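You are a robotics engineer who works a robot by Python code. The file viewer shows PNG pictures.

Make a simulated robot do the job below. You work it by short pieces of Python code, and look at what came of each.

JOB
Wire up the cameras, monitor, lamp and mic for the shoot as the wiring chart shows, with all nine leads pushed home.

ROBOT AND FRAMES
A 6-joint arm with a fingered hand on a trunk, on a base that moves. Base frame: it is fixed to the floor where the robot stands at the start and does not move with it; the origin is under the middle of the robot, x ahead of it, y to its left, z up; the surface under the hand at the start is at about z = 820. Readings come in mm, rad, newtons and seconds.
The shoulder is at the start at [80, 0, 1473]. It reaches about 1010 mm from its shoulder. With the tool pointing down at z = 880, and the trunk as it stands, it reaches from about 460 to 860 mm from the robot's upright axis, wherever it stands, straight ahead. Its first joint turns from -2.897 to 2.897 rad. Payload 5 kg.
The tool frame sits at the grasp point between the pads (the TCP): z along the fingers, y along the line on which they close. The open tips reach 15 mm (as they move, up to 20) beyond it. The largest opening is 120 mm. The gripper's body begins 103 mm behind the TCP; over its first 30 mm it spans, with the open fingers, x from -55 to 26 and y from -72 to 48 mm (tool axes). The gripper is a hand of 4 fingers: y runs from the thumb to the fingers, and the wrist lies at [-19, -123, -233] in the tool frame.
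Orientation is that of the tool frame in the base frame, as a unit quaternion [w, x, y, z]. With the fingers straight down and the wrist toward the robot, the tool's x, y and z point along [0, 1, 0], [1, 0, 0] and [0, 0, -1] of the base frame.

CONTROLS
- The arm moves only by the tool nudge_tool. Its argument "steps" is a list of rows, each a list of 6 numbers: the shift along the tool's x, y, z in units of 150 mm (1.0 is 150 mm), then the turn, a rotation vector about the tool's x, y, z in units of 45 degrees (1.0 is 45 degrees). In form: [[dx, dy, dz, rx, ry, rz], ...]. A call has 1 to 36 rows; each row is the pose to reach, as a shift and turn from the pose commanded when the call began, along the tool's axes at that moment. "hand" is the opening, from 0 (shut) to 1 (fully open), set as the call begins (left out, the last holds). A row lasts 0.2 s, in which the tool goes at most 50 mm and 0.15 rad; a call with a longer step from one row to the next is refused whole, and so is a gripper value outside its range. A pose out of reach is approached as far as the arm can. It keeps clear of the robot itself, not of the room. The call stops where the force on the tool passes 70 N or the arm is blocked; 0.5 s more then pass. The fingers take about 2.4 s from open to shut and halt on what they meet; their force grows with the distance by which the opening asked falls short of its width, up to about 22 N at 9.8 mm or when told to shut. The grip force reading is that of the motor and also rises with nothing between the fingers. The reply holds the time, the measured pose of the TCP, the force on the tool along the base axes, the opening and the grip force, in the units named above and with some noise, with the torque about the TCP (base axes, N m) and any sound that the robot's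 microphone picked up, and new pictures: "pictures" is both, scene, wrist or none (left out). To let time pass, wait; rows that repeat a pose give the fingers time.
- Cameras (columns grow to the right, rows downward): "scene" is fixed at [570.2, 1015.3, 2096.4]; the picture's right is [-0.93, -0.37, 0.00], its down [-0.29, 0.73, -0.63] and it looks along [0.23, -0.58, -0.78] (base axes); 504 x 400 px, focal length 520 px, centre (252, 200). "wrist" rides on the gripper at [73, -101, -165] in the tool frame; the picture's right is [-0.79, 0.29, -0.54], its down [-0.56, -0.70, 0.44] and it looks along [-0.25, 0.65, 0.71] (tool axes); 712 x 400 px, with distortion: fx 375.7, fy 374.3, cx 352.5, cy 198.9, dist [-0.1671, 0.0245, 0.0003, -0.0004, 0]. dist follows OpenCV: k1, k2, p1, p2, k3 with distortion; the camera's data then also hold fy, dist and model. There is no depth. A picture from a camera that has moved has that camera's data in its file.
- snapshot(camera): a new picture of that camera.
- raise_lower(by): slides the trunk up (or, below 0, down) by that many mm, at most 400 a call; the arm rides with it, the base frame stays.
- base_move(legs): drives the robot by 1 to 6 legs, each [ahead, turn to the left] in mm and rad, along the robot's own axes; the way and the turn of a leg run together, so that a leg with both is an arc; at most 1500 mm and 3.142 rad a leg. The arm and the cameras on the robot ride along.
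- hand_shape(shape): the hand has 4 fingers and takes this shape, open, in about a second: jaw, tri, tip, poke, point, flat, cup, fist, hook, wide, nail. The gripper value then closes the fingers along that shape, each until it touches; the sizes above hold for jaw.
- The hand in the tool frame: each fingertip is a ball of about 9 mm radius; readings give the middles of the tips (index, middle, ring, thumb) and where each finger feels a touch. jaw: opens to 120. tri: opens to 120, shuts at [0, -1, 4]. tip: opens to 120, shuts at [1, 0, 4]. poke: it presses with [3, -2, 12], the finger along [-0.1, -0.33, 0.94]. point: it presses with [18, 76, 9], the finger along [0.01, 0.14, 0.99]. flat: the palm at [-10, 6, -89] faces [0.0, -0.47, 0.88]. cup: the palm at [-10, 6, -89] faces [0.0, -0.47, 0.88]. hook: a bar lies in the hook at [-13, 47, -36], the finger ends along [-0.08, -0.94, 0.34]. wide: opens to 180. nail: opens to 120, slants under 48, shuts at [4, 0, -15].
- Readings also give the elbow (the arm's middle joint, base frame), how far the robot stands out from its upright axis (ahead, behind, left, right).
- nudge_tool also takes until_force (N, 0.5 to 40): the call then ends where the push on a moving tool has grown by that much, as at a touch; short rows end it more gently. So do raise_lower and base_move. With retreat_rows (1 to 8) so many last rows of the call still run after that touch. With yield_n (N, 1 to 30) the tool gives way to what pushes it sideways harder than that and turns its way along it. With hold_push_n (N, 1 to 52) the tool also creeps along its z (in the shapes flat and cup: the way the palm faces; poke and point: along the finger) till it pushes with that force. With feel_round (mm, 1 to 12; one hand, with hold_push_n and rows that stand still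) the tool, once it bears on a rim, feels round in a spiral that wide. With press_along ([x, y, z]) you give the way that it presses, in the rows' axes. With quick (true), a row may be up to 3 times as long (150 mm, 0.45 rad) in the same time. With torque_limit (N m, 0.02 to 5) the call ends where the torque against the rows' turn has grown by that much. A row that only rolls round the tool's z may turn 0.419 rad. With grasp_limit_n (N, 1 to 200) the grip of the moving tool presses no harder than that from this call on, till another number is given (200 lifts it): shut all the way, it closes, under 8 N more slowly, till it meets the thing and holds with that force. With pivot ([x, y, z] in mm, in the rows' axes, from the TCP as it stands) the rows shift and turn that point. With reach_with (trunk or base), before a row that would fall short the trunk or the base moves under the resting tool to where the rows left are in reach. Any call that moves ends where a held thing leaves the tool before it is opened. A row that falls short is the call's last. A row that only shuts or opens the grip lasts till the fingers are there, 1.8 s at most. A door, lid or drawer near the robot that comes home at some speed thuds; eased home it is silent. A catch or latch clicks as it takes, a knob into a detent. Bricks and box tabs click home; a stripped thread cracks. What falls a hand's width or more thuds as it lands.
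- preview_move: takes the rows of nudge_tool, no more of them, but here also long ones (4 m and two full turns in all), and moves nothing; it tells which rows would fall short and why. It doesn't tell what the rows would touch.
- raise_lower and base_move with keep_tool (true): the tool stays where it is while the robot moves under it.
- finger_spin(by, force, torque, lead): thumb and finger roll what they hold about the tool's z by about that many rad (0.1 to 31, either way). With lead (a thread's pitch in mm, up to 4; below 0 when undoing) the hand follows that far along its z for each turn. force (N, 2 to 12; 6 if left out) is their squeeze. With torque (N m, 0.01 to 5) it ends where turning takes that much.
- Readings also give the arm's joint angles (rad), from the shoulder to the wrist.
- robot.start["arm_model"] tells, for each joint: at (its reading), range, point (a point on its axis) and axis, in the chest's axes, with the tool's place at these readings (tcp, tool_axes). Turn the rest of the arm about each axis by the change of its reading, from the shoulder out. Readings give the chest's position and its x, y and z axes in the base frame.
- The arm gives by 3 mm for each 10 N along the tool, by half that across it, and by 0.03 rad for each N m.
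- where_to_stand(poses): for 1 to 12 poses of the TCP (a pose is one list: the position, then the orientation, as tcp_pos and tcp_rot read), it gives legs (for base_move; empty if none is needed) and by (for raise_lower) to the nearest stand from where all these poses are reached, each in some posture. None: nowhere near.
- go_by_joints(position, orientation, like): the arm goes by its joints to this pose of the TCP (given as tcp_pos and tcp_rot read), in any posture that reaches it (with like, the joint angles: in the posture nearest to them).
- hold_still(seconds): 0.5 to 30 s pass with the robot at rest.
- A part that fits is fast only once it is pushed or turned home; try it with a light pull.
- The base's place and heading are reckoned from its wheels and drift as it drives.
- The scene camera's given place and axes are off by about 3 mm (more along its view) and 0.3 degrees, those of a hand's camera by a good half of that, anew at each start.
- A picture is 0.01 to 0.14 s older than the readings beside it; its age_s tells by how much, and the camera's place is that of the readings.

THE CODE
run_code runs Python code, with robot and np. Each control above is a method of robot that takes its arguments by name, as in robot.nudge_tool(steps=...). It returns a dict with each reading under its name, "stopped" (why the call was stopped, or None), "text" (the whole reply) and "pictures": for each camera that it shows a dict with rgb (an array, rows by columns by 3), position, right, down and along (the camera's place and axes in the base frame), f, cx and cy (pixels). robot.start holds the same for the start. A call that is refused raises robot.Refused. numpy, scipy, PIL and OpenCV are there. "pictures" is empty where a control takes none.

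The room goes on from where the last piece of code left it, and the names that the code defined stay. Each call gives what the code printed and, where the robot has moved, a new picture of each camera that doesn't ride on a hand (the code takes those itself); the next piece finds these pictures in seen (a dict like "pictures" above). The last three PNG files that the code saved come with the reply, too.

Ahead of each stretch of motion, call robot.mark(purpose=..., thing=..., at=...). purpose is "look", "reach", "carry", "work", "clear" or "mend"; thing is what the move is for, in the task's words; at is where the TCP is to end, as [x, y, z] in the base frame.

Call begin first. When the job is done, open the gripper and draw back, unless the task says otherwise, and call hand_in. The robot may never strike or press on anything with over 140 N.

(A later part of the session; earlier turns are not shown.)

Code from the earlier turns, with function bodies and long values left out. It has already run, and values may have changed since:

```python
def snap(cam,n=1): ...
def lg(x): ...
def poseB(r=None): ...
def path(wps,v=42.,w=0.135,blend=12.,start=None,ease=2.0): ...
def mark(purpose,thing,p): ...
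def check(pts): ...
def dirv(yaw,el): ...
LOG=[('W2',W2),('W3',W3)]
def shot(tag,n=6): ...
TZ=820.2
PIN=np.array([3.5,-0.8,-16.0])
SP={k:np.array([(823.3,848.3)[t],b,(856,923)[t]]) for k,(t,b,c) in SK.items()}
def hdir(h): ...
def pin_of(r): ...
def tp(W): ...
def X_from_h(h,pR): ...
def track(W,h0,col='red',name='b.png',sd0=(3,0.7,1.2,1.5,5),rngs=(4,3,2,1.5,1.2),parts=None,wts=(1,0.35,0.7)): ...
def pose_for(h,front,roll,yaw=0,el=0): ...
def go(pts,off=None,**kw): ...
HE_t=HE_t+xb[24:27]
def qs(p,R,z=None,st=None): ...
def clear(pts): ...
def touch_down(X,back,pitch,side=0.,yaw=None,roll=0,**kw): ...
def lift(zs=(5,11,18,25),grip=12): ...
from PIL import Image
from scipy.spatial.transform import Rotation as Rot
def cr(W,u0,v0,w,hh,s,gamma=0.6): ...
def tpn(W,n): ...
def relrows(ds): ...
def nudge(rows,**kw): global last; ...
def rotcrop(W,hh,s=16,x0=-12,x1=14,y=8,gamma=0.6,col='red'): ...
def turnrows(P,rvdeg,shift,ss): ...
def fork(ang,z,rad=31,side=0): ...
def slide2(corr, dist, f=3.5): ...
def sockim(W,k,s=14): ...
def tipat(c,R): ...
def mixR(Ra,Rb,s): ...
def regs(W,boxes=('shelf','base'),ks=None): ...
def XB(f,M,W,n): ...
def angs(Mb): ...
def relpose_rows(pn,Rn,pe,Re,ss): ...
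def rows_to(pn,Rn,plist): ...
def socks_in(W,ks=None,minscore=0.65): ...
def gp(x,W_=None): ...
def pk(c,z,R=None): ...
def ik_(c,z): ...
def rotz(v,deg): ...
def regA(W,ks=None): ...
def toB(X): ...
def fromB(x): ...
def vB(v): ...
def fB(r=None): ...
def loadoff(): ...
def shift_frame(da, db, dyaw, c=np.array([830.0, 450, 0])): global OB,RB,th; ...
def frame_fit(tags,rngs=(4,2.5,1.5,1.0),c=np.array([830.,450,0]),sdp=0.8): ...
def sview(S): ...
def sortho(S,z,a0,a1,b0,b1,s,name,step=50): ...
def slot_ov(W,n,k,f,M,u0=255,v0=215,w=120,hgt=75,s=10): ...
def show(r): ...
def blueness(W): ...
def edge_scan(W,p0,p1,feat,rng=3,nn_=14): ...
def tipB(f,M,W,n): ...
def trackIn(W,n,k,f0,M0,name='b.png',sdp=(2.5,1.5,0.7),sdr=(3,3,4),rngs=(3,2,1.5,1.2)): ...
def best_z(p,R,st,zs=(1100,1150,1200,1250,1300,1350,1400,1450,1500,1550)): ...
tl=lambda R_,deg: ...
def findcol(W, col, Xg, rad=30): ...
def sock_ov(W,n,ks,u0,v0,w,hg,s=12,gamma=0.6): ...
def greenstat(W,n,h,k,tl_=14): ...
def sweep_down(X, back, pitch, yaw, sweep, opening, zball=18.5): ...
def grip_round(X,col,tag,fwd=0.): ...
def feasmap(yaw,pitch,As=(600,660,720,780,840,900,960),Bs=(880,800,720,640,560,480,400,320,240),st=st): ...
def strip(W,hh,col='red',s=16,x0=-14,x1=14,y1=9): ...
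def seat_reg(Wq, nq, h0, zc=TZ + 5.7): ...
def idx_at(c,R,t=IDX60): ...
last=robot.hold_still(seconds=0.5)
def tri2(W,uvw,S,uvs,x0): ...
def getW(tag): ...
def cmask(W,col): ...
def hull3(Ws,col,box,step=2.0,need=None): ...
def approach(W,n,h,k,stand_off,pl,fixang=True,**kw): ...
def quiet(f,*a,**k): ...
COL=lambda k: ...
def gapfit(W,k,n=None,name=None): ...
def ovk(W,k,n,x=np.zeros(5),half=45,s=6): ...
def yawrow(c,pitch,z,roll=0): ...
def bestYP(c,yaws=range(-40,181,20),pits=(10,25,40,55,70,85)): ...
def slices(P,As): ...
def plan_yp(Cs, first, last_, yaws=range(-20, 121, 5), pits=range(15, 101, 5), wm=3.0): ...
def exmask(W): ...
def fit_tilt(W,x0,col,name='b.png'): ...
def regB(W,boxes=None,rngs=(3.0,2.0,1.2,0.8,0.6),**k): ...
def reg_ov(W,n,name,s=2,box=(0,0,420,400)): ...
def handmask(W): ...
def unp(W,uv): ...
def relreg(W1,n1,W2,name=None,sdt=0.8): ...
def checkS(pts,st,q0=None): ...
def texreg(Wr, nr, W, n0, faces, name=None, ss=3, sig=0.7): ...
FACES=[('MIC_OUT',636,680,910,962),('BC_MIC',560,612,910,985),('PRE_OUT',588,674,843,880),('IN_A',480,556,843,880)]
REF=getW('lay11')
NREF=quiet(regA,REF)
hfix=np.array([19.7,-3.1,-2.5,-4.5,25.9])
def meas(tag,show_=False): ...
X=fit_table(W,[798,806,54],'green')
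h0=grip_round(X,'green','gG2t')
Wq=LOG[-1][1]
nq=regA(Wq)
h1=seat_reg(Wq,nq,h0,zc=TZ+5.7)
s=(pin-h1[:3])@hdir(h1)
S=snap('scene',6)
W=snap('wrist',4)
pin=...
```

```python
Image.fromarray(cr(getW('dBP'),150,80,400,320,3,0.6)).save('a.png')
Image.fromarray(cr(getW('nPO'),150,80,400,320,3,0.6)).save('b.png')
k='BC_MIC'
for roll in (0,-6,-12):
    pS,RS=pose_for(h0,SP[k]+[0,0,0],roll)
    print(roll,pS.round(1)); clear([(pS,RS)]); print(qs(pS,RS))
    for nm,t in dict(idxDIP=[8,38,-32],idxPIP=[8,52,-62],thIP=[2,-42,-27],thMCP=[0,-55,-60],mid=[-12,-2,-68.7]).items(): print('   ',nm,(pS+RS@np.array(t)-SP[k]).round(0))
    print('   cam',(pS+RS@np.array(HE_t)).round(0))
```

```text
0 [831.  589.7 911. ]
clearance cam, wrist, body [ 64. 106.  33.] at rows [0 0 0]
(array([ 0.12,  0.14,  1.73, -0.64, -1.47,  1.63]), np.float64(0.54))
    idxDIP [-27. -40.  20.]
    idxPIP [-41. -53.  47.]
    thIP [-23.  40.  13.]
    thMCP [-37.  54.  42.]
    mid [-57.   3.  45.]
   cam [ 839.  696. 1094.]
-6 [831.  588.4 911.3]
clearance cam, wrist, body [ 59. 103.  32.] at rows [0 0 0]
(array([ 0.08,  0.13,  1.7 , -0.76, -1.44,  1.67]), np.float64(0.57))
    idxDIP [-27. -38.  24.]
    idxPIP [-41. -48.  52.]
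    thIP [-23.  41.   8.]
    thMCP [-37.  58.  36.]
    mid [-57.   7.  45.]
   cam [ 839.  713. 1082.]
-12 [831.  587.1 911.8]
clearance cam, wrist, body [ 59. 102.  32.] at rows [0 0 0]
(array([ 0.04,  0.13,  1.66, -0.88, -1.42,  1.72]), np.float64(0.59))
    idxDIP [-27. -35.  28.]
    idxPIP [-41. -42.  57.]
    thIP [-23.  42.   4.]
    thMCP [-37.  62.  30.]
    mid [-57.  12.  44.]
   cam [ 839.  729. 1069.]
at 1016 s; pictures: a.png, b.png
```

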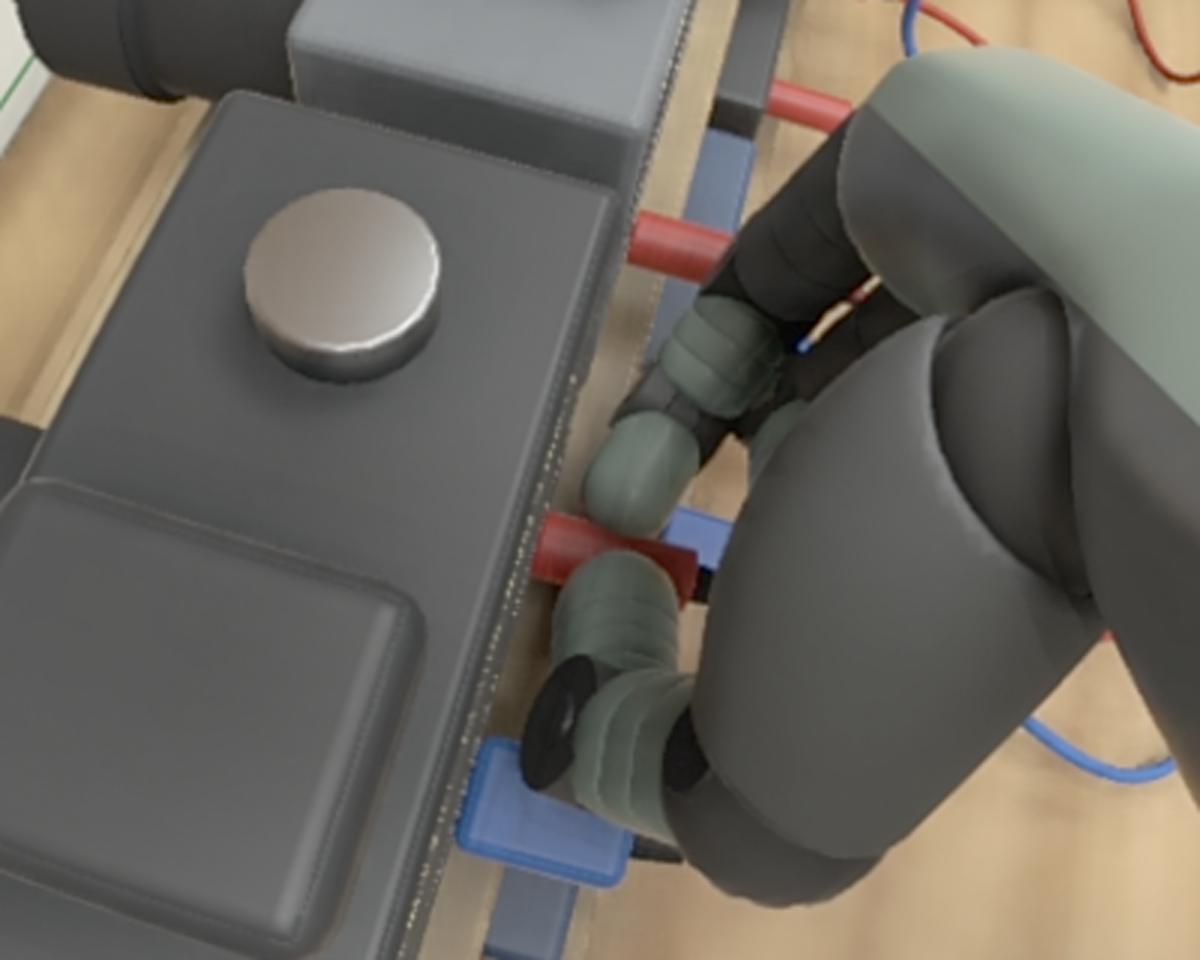

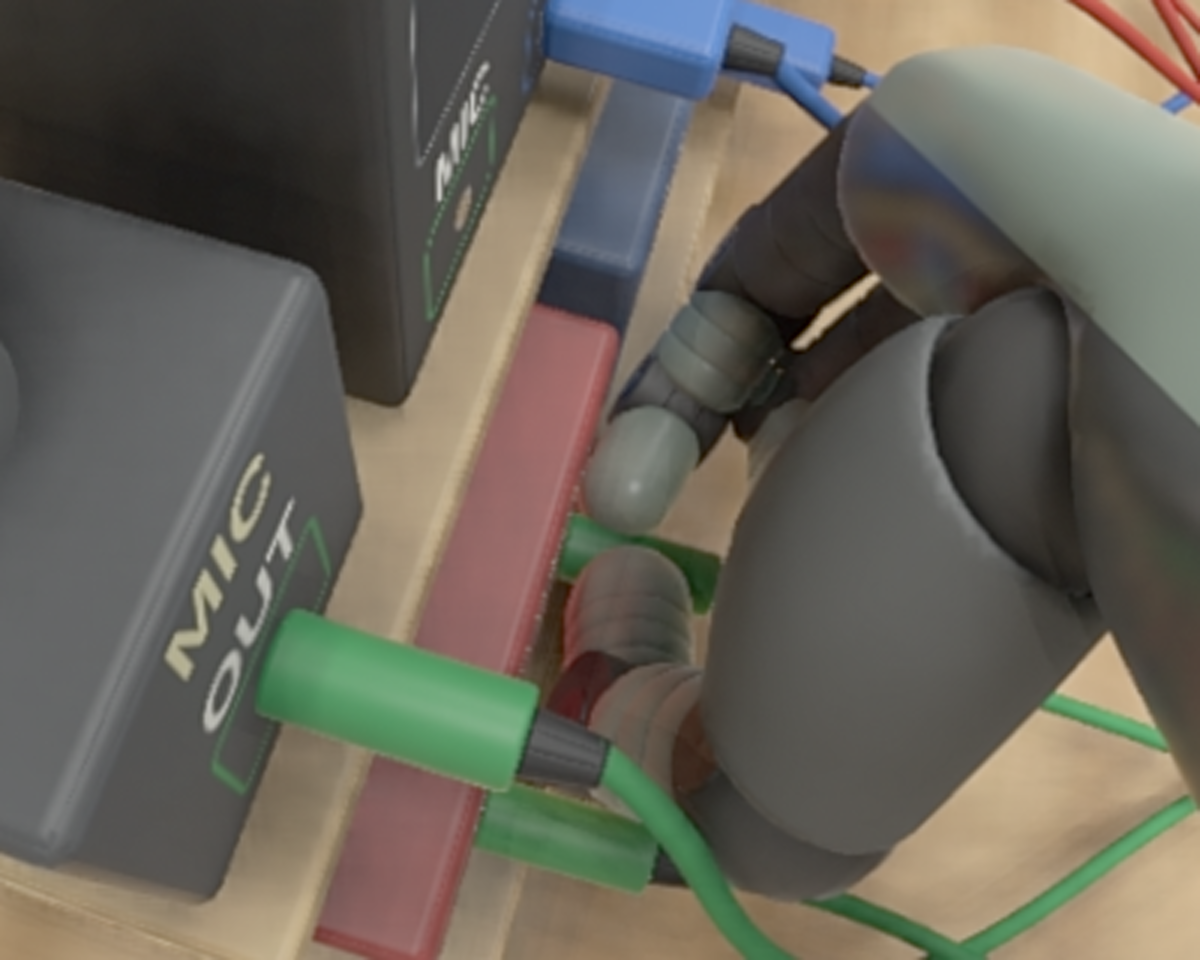

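```python
k='BC_MIC'; h0=np.array([21.3,-4.5,-4.4,-5.4,24.0])
wps=lift((8,20))+[pose_for(h0,[808,790,880],-2,48),pose_for(h0,[812,715,948],-5,22),pose_for(h0,[812,635,950],-8,4),pose_for(h0,[815,596,932],-8,0),pose_for(h0,SP[k]+[-30,0,2],-8)]
pts=path(wps,v=26,w=0.10,blend=14); check(pts); clear(pts); print(len(pts))
mark('carry','green lead plug to BLACK CAMERA MIC',pts[-1][0])
go(pts,grasp_limit_n=15,hand=0)
W=shot('aBM',10); n=regA(W); h=track(W,h0,'green'); greenstat(W,n,h,k,14)
Image.fromarray(cr(W,120,60,440,330,3,0.6)).save('a.png')
```

```text
n 14 qmin [-0.09 -0.15  1.78 -0.8  -1.5   0.96] qmax [ 0.07  0.06  1.99 -0.22 -0.92  1.67] nan 0 maxstep 0.09
clearance cam, wrist, body [ 67. 128.  45.] at rows [13 13  4]
14
t 1018.9 p [800.8 590.  912.6] F [-1.2  0.4 -0.7] w 3.4 gf 15.3 stop 
   | touch: [[4.1, 4.4, -12.8], -, -, [4.5, -8.0, -12.6]]
reg [-0.8 -0.5 -2.  -1.5  3.5  0.7] sd [0.04 0.05 0.1 ] 0.38 477 []
held [21.7 -4.5 -5.2 -5.  19.6] res 0.13 | back 19.7 axis-pin [-1.6 -1.3  4.1] | bench [818.8 594.7 925.8   0.2   4.7]
front [-30.97   1.67  -0.11] tip [-17.01   1.74   0.98] [0.3 4.5]
at 1019 s; pictures: scene, b.png, a.png
```

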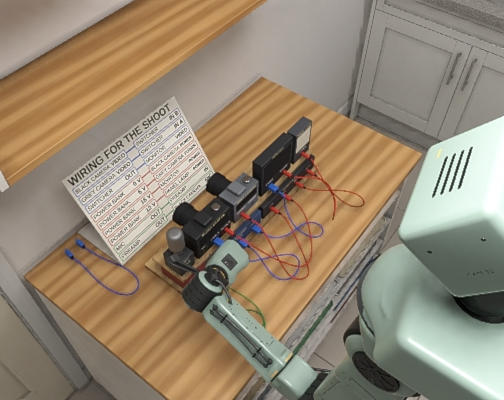

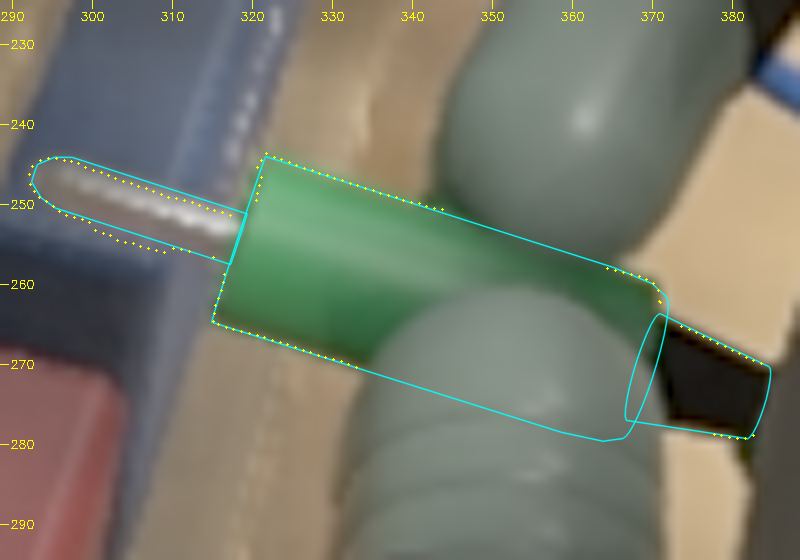

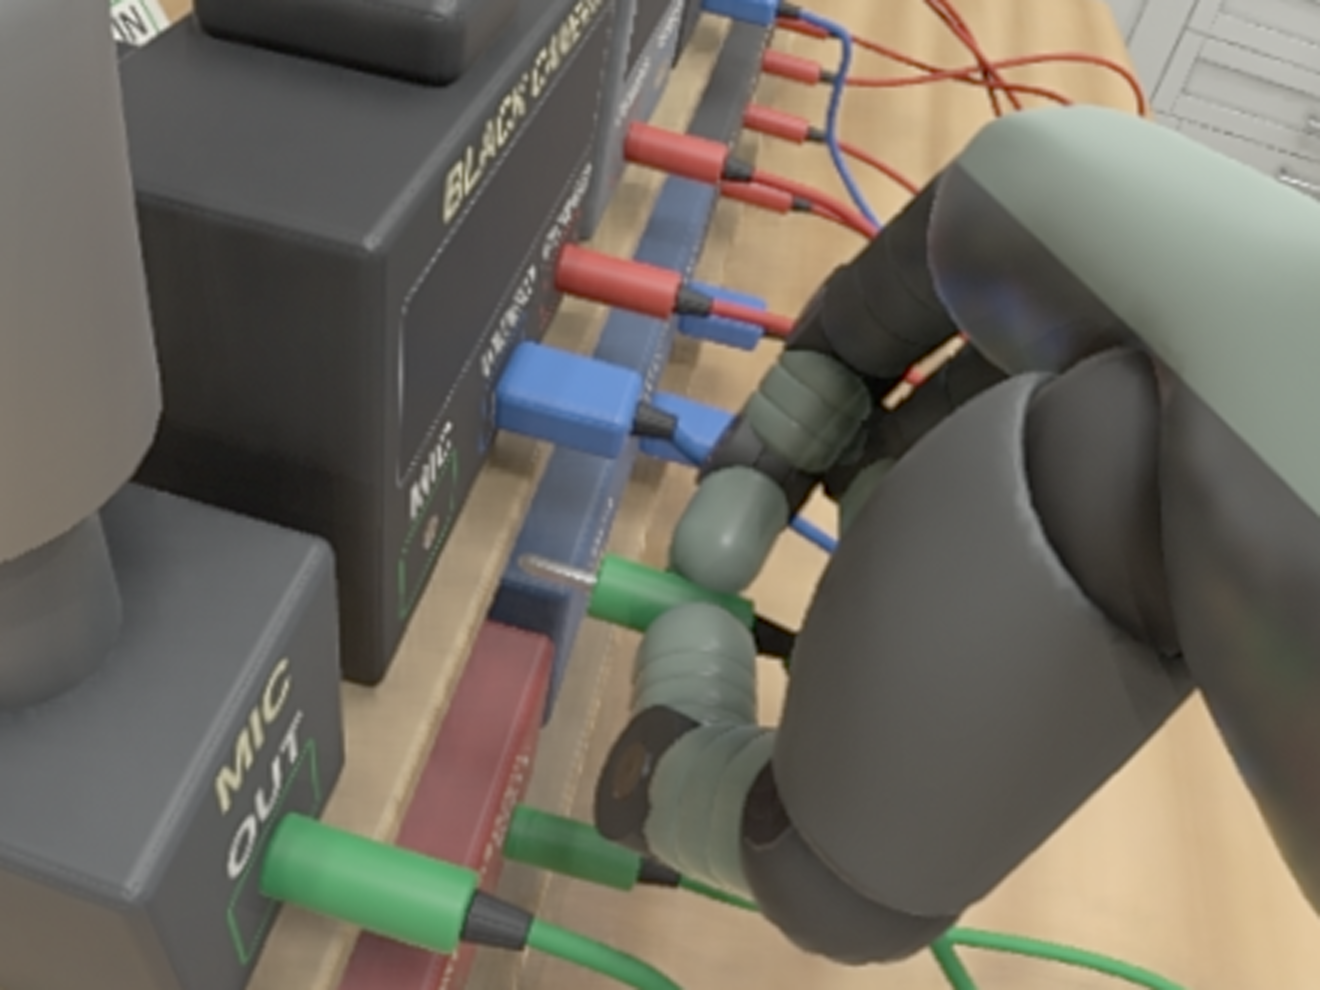

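```python
Wa=getW('gG2t')
im=np.concatenate([cr(Wa,285,230,105,55,11,0.7),cr(W,285,230,105,55,11,0.7)],0); Image.fromarray(im).save('a.png')
ha=track(Wa,h0,'green',name='c.png')
for sd in [(3,0.7,1.2,1.5,5),(3,0.7,1.2,1.5,2),(3,0.7,1.2,1.5,10)]:
    hh=track(W,h0,'green',sd0=sd,wts=(1,0.35,0.7))
print(last['fingertips'],Wa['r']['fingertips'])
nt=texreg(REF,NREF,W,n,FACES[:2]); greenstat(W,nt,h,k,14); greenstat(W,nt,h0,k,14)
```

```text
held [21.3 -4.5 -4.4 -5.4 24.1] res 0.09 | back 20.0 axis-pin [-1.7 -0.3  3.8] | bench [793.3 807.7 826.1  55.1  -0.1]
held [21.7 -4.5 -5.2 -5.  19.6] res 0.13 | back 19.7 axis-pin [-1.6 -1.3  4.1] | bench [818.8 594.7 925.8   0.2   4.7]
held [21.8 -4.4 -5.  -4.7 20.1] res 0.14 | back 19.8 axis-pin [-1.6 -1.3  4. ] | bench [818.9 594.6 925.6  -0.1   4.1]
held [21.7 -4.5 -5.3 -5.2 19.2] res 0.13 | back 19.6 axis-pin [-1.6 -1.3  4.1] | bench [818.8 594.8 925.9   0.5   5. ]
[[6.8, 9.2, -14.2], [-12.0, -2.0, -68.7], [-32.1, -4.7, -78.1], [2.9, -13.6, -17.5]] [[6.5, 8.7, -15.5], [-12.0, -2.0, -68.7], [-32.1, -4.7, -78.1], [3.1, -14.9, -17.2]]
tex [-0.9 -0.5 -2.1 -2.1 -0.1  2. ] sd [0.04 0.1  0.11 1.02 0.75 0.39] ncc [0.98, 0.92] [2875, 1582]
front [-31.06   1.69  -0.08] tip [-17.11   1.78   1.06] [0.4 4.7]
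front [-31.12   1.61  -1.01] tip [-17.12   1.64  -0.95] [0.1 0.2]
at 1019 s; pictures: a.png, c.png, b.png
```

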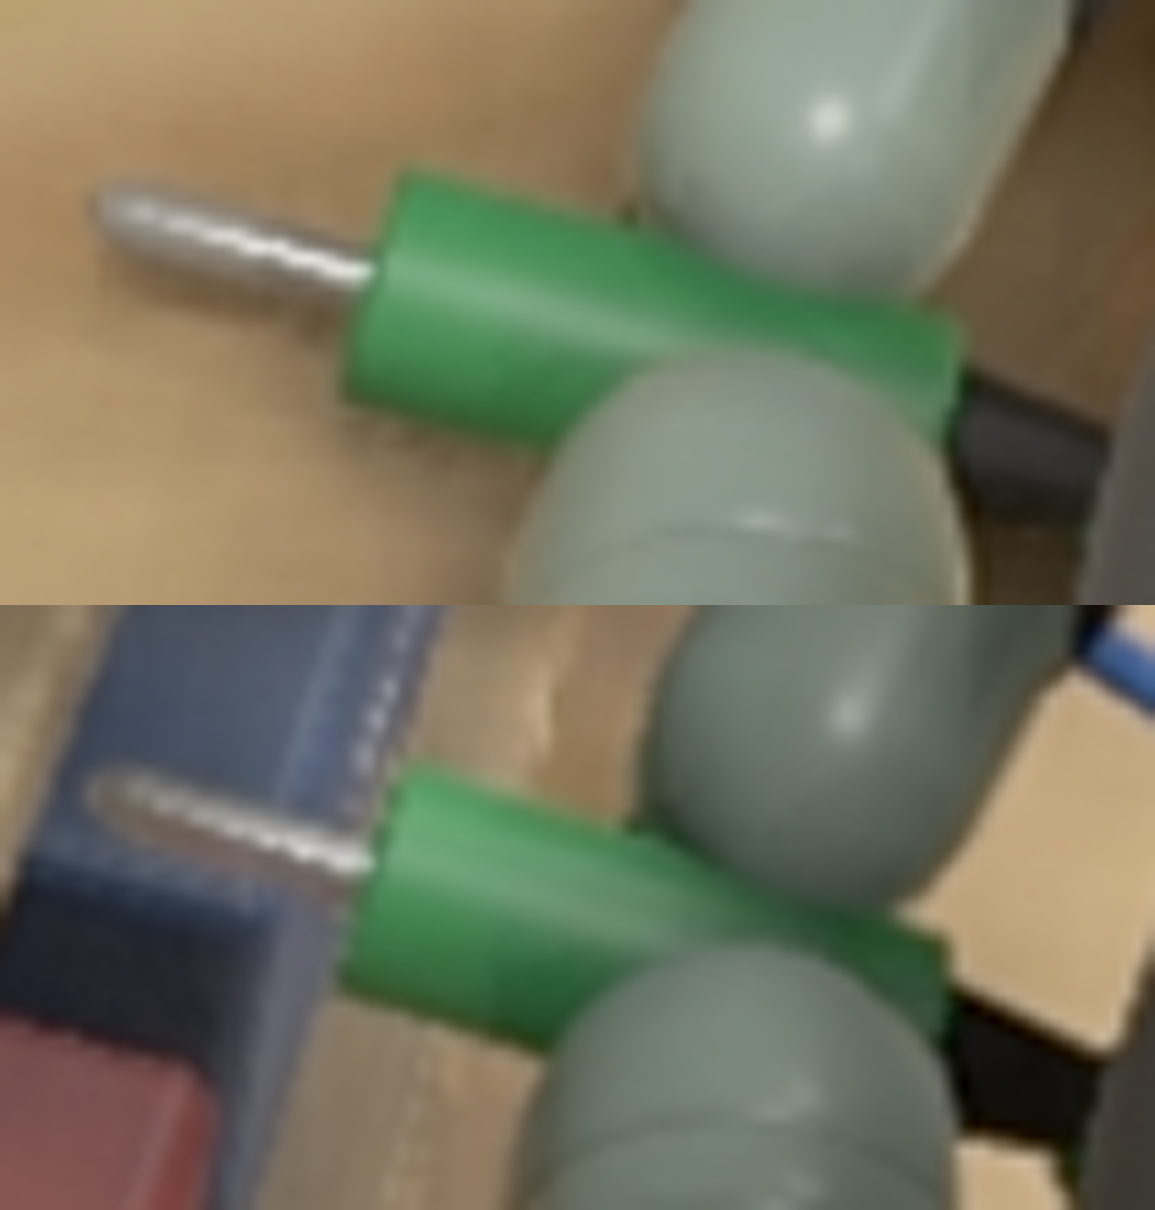

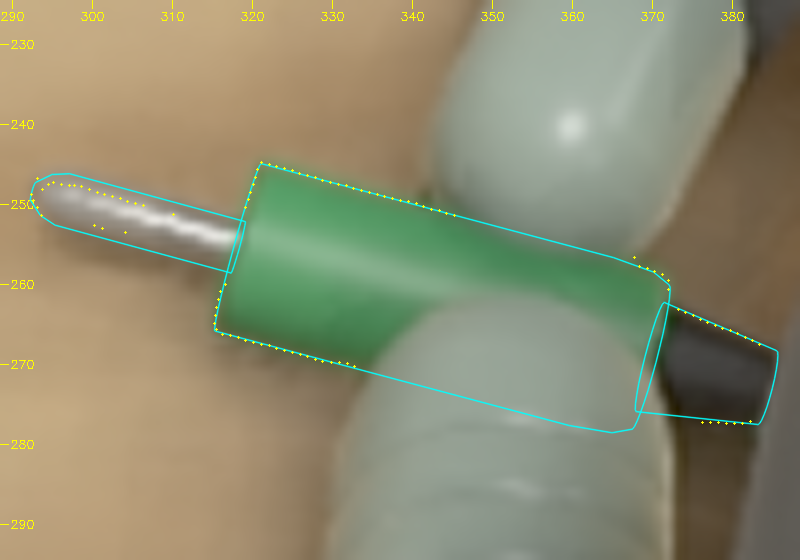

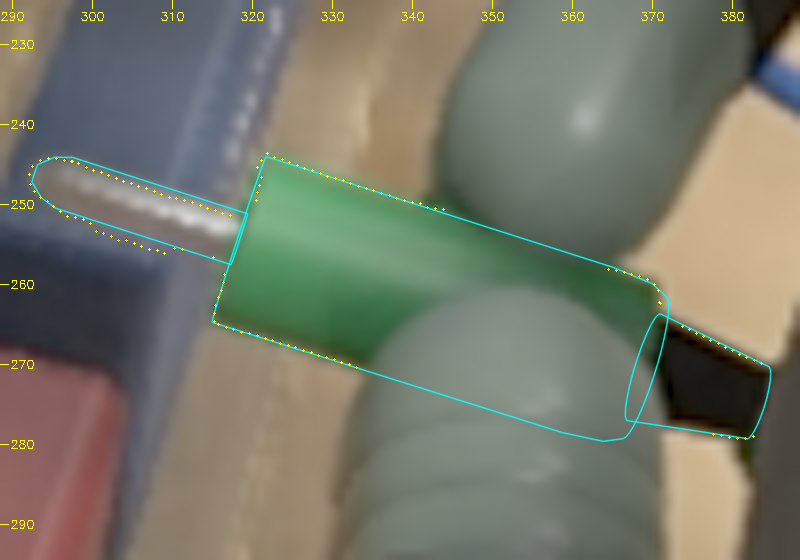

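```python
hfix=np.array([21.6,-4.35,-5.0,-5.1,19.6]); W1,n1=W,nt
mark('work','green plug into BLACK CAMERA MIC',poseB()[0]+[30,0,0])
approach(W,nt,hfix,k,3.5,14)
W=shot('bBM',10); n=regA(W); nr=relreg(W1,n1,W); nt=texreg(REF,NREF,W,nr,FACES[:2]); h=track(W,hfix,'green')
for nn in (n,nr,nt): greenstat(W,nn,h,k,14)
Image.fromarray(sock_ov(W,nt,[k],250,210,110,70,12)).save('a.png')
Image.fromarray(cr(W,120,60,440,330,3,0.6)).save('c.png')
```

```text
move [12.6 -1.4  1.8]
t 1020.0 p [812.6 587.7 914.2] F [-0.6  1.1  0.1] w 3.3 gf 14.5 stop 
   | touch: [[3.9, 4.7, -12.6], -, -, [4.4, -6.8, -11.9]]
reg [ 0.1  0.2 -0.6 -3.2  4.7  2.1] sd [0.04 0.06 0.09] 0.36 498 []
rel [-0.9  0.2 -1.  -4.2 -0.4  4.1] sd [0.4  0.16 0.09 0.36 0.6  1.76] med px 0.127 pts 82 inl 64
tex [  0.9  -3.8  -8.8  -6.5 -15.2   4.9] sd [0.09 0.37 0.59 2.54 1.61 0.93] ncc [-0.52, 0.23] [1009, 596]
held [21.7 -4.4 -5.2 -5.  18.9] res 0.12 | back 19.6 axis-pin [-1.6 -1.3  4.3] | bench [831.7 592.1 925.9  -0.2   0.6]
front [-17.1   -0.15   1.4 ] tip [-3.1  -0.18  1.48] [-0.1  0.3]
front [-18.19  -0.11   1.08] tip [-4.19 -0.1   1.23] [0.  0.6]
front [-16.61  -4.04  -6.45] tip [-2.61 -4.02 -6.09] [0.1 1.5]
at 1020 s; pictures: scene, b.png, a.png, c.png
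```

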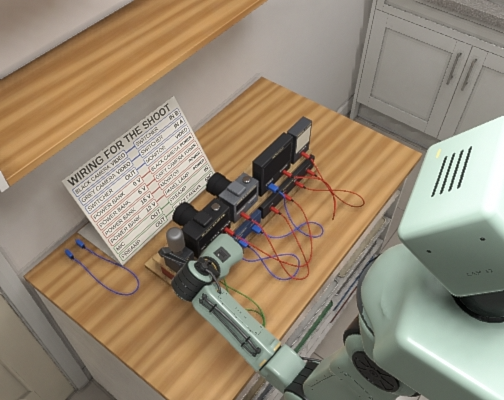

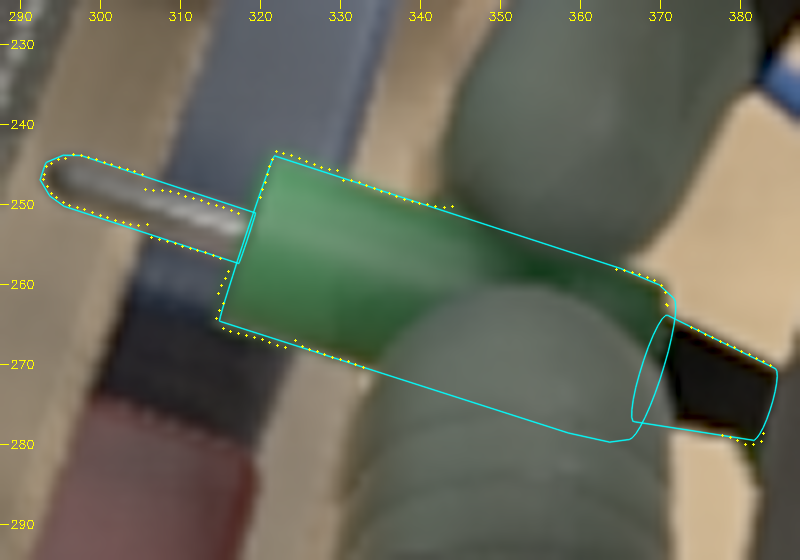

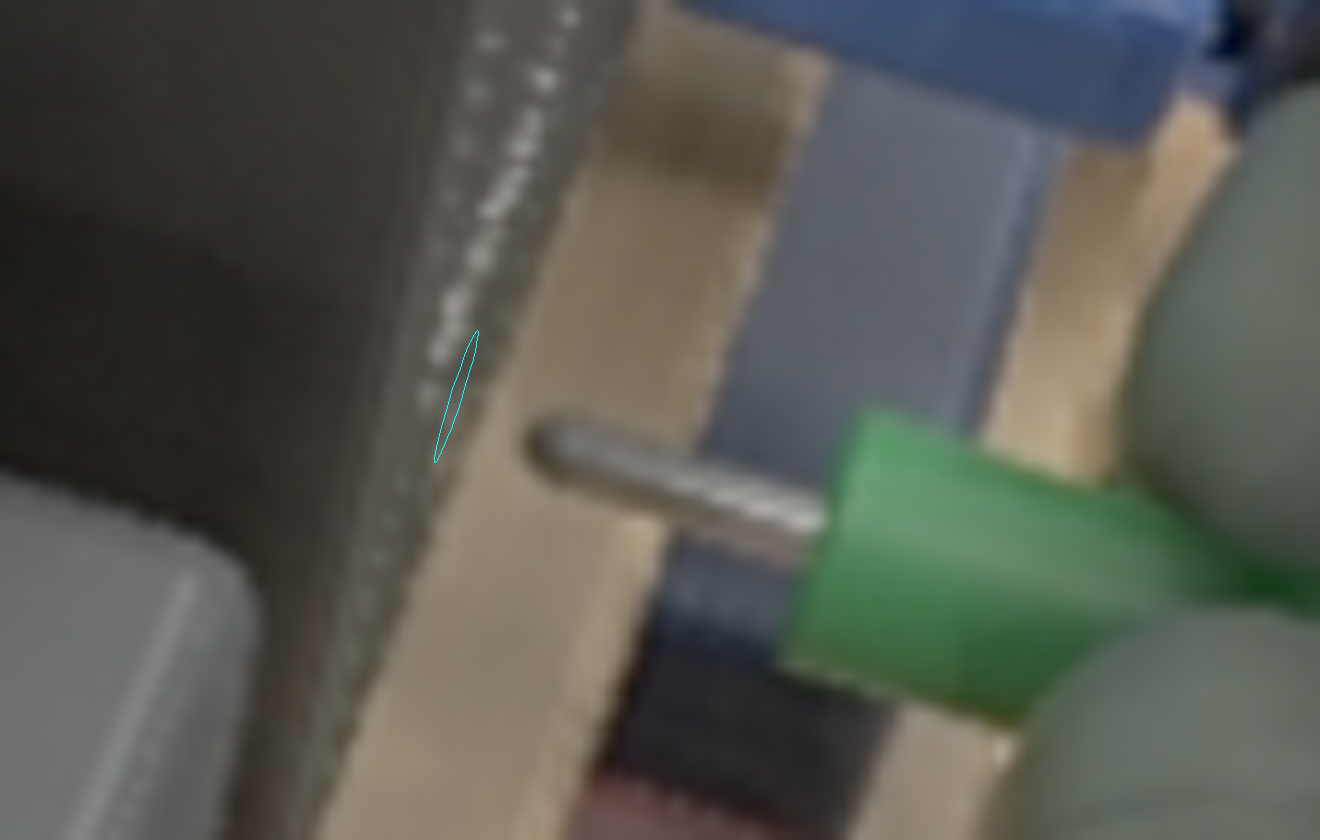

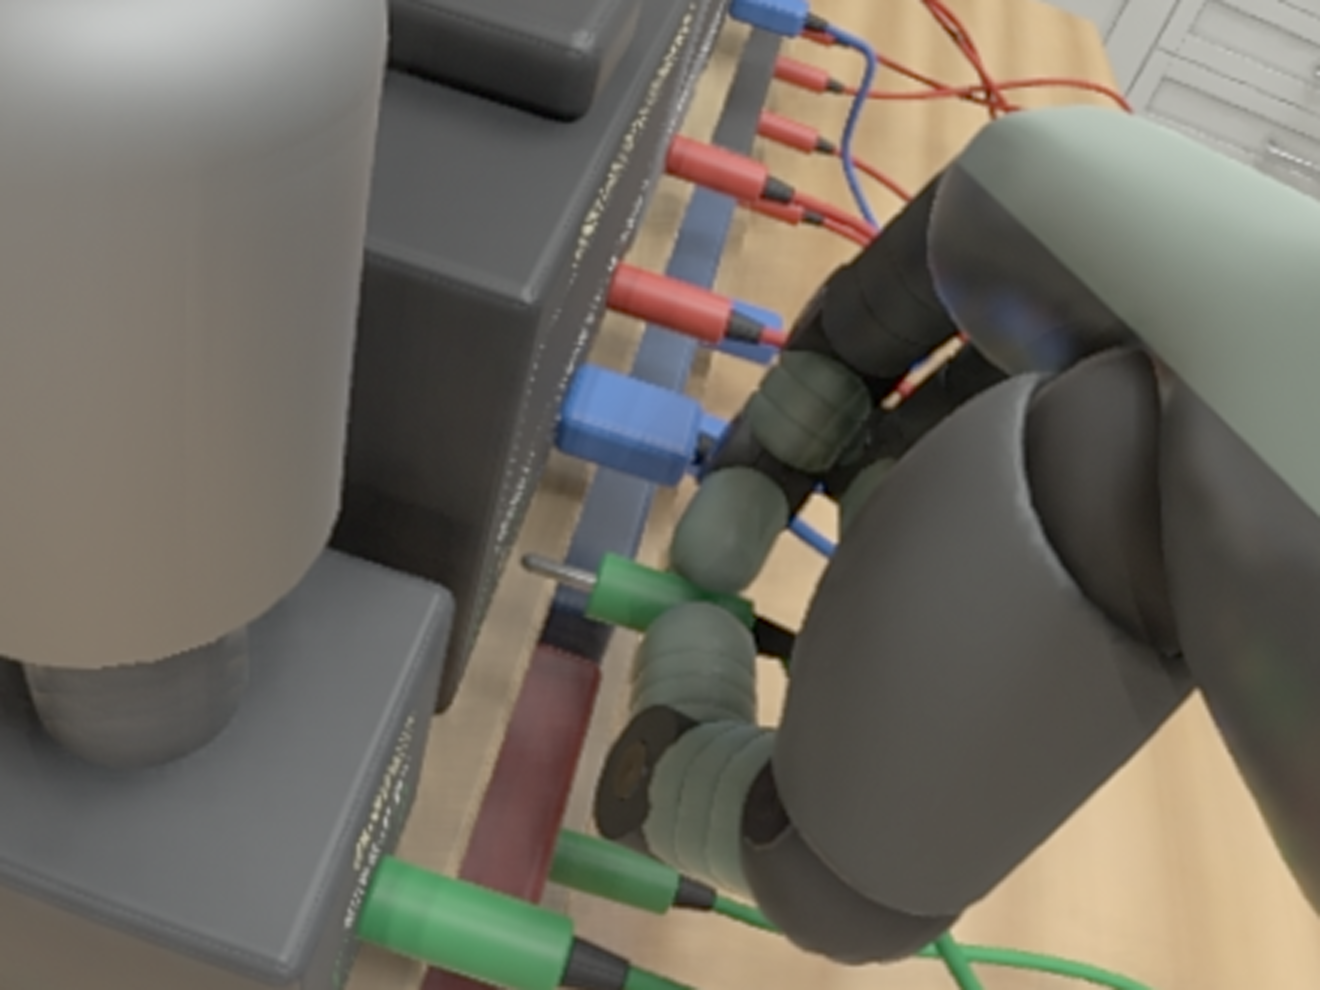

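```python
W2,n2=W,(n+nr)/2
nudge(relrows([[0.8,-0.1,-1.2],[1.8,-0.15,-1.6],[2.0,-0.15,-1.6]]),until_force=3)
W=shot('cBM',10); n=regA(W); nr=relreg(W2,n2,W); h=track(W,hfix,'green')
for nn in (n,nr): greenstat(W,nn,h,k,14)
Image.fromarray(sock_ov(W,nr,[k],250,210,110,70,12)).save('a.png')
```

```text
t 1020.9 p [816.5 587.8 912.8] F [-0.9  0.8  0.5] w 3.3 gf 14.9 stop 
   | touch: [[3.6, 3.7, -11.5], -, -, [5.0, -6.8, -12.4]]
reg [-1.6 -0.2 -1.2 -1.9  4.1  2.8] sd [0.04 0.06 0.1 ] 0.37 494 []
rel [-0.4 -0.6 -3.  -2.6  1.8  3.5] sd [0.4  0.13 0.38 0.35 0.17 0.34] med px 0.107 pts 170 inl 122
held [21.9 -4.4 -5.3 -5.  18.8] res 0.14 | back 19.7 axis-pin [-1.6 -1.3  4.2] | bench [835.7 592.3 924.5  -0.2   0.7]
front [-14.88  -0.46  -0.47] tip [-0.88 -0.47 -0.37] [-0.1  0.4]
front [-13.67  -0.79  -2.28] tip [ 0.33 -0.8  -2.14] [-0.   0.6]
at 1021 s; pictures: scene, b.png, a.png
```

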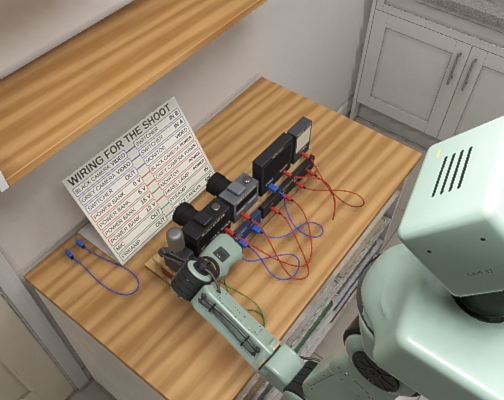

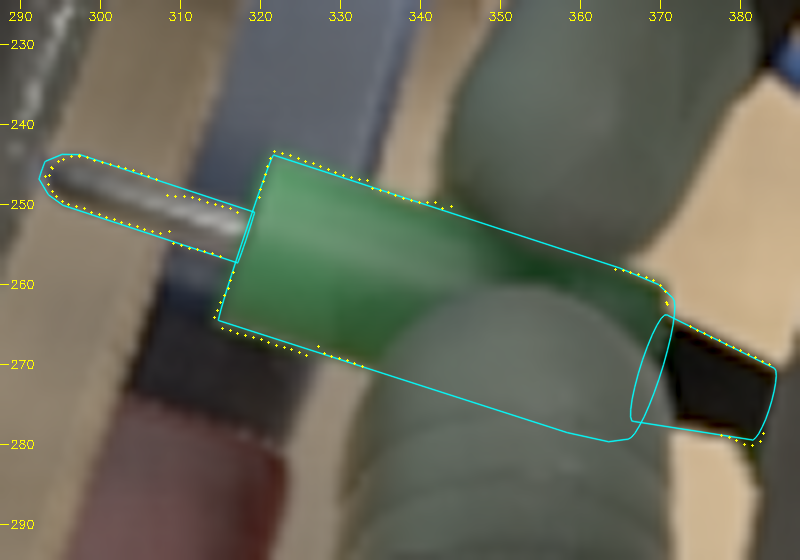

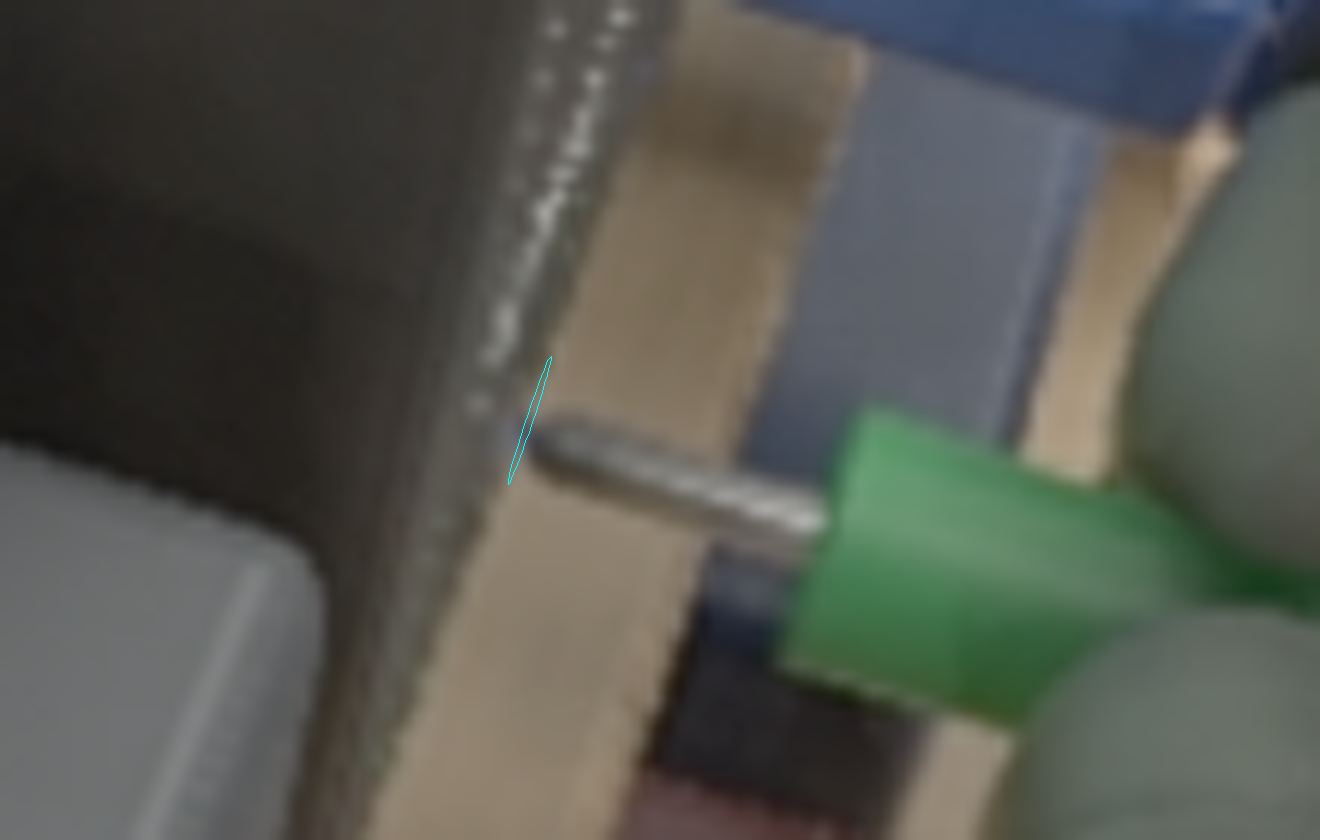

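```python
nudge(relrows([[x,0.1,0] for x in (1,2,3,4,5,6,7)]),until_force=3)
W=shot('dBM',10); n=regA(W); h=track(W,hfix,'green'); greenstat(W,n,h,k,14)
Image.fromarray(sock_ov(W,n,[k],250,210,110,70,12)).save('a.png')
```

```text
t 1022.6 p [818.  586.5 913.8] F [-1.8  0.7 -0.2] w 2.9 gf 15.0 stop stopped in row 6: the force on the
   | touch: [[3.5, 4.5, -10.8], -, -, [7.7, -8.0, -10.4]]
reg [-1.2  1.1 -0.6 -0.1  3.8  2.6] sd [0.04 0.06 0.27] 0.34 456 []
held [21.9 -4.7 -6.  -5.  16.4] res 0.24 | back 19.3 axis-pin [-1.4 -1.6  4.4] | bench [837.  591.4 926.2   0.2   3.1]
front [-13.16  -0.06   1.81] tip [0.82 0.04 2.51] [0.4 2.9]
at 1023 s; pictures: scene, b.png, a.png
```

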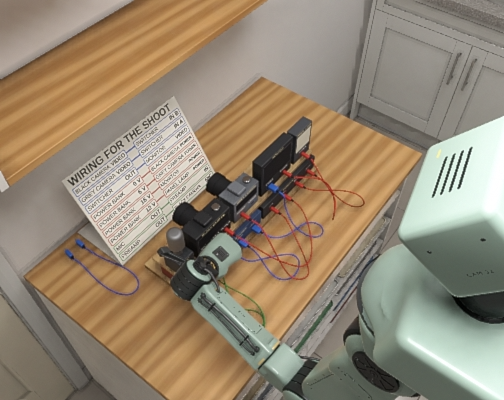

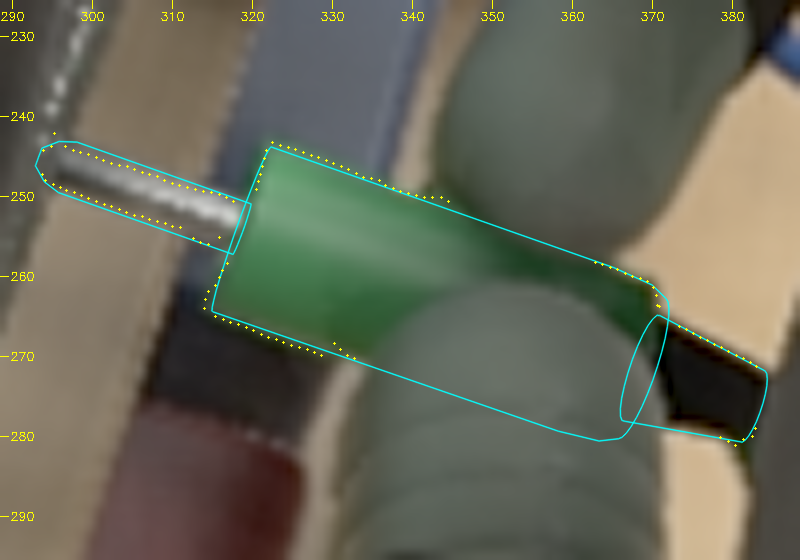

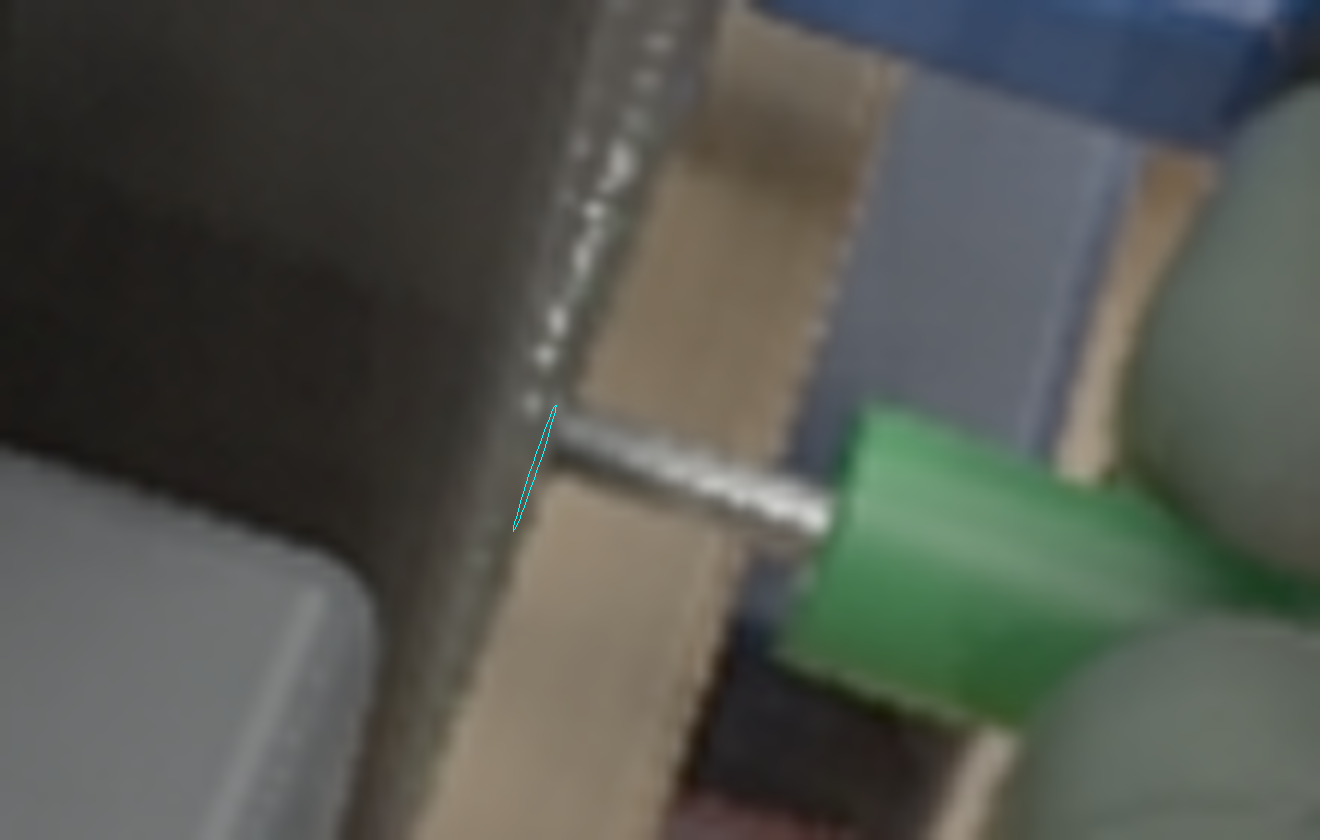

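```python
def approach2(W,n,h,k,off,pl,fr=1.0,extra=(0,0,0),ss=(0.25,0.55,0.85,1,1),**kw):
    pr,Rr=tpn(W,n); p,R=poseB(); Xb=X_from_h(h,(pr,Rr))
    d=dirv(Xb[3],Xb[4]); ax=np.cross(d,[1,0,0]); dR=Rot.from_rotvec(fr*ax/np.linalg.norm(ax)*np.arcsin(np.linalg.norm(ax))).as_matrix()
    Rt=dR@Rr; d2=Rt@hdir(h); tipT=SP[k]+np.array(off,float); pt=tipT-pl*d2-Rt@h[:3]
    pe=p+(pt-pr)+np.array(extra,float); Re=dR@R; print('move',(pe-p).round(1))
    rows=relpose_rows(p,R,pe,Re,ss)
    # back off first
    bk=np.r_[R.T@np.array([min(0,(pe-p)[0]),0,0])/150,0,0,0]
    return nudge([list(map(float,bk))]+[list(map(float,np.array(r)+bk*(1-s))) for r,s in zip(rows,ss)],**kw)
def acal(e): return round(0.78*e[1]-0.63*e[2],2), round(0.63*e[1]+0.78*e[2],2)
approach2(W,n,h,k,[-2.2,-0.9,-1.3],14,fr=1.0,extra=[-1.5,0.3,-0.3])
W=shot('eBM',10); n=regA(W); h=track(W,np.array([21.8,-4.5,-5.7,-5.0,17.0]),'green'); e=greenstat(W,n,h,k,14); print(acal(e))
Image.fromarray(sock_ov(W,n,[k],250,210,110,70,12)).save('a.png')
```

```text
move [-5.2 -0.4 -2.4]
t 1024.3 p [812.4 586.9 910.7] F [ 0.6 -0.2 -1.1] w 2.5 gf 9.7 stop 
   | touch: [[4.3, 4.4, -11.2], -, -, [4.1, -7.5, -10.3]]
reg [-0.5  1.  -1.5 -1.9  5.7  1.8] sd [0.04 0.06 0.1 ] 0.66 586 []
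held [22.  -4.7 -6.4 -4.7 14.1] res 0.18 | back 19.2 axis-pin [-1.3 -2.   4.3] | bench [831.9 591.7 922.6  -0.1   2.7]
front [-17.45   0.17  -2.79] tip [-3.46  0.17 -2.22] [0.  2.3]
(np.float64(1.53), np.float64(-1.62))
at 1024 s; pictures: scene, b.png, a.png
```

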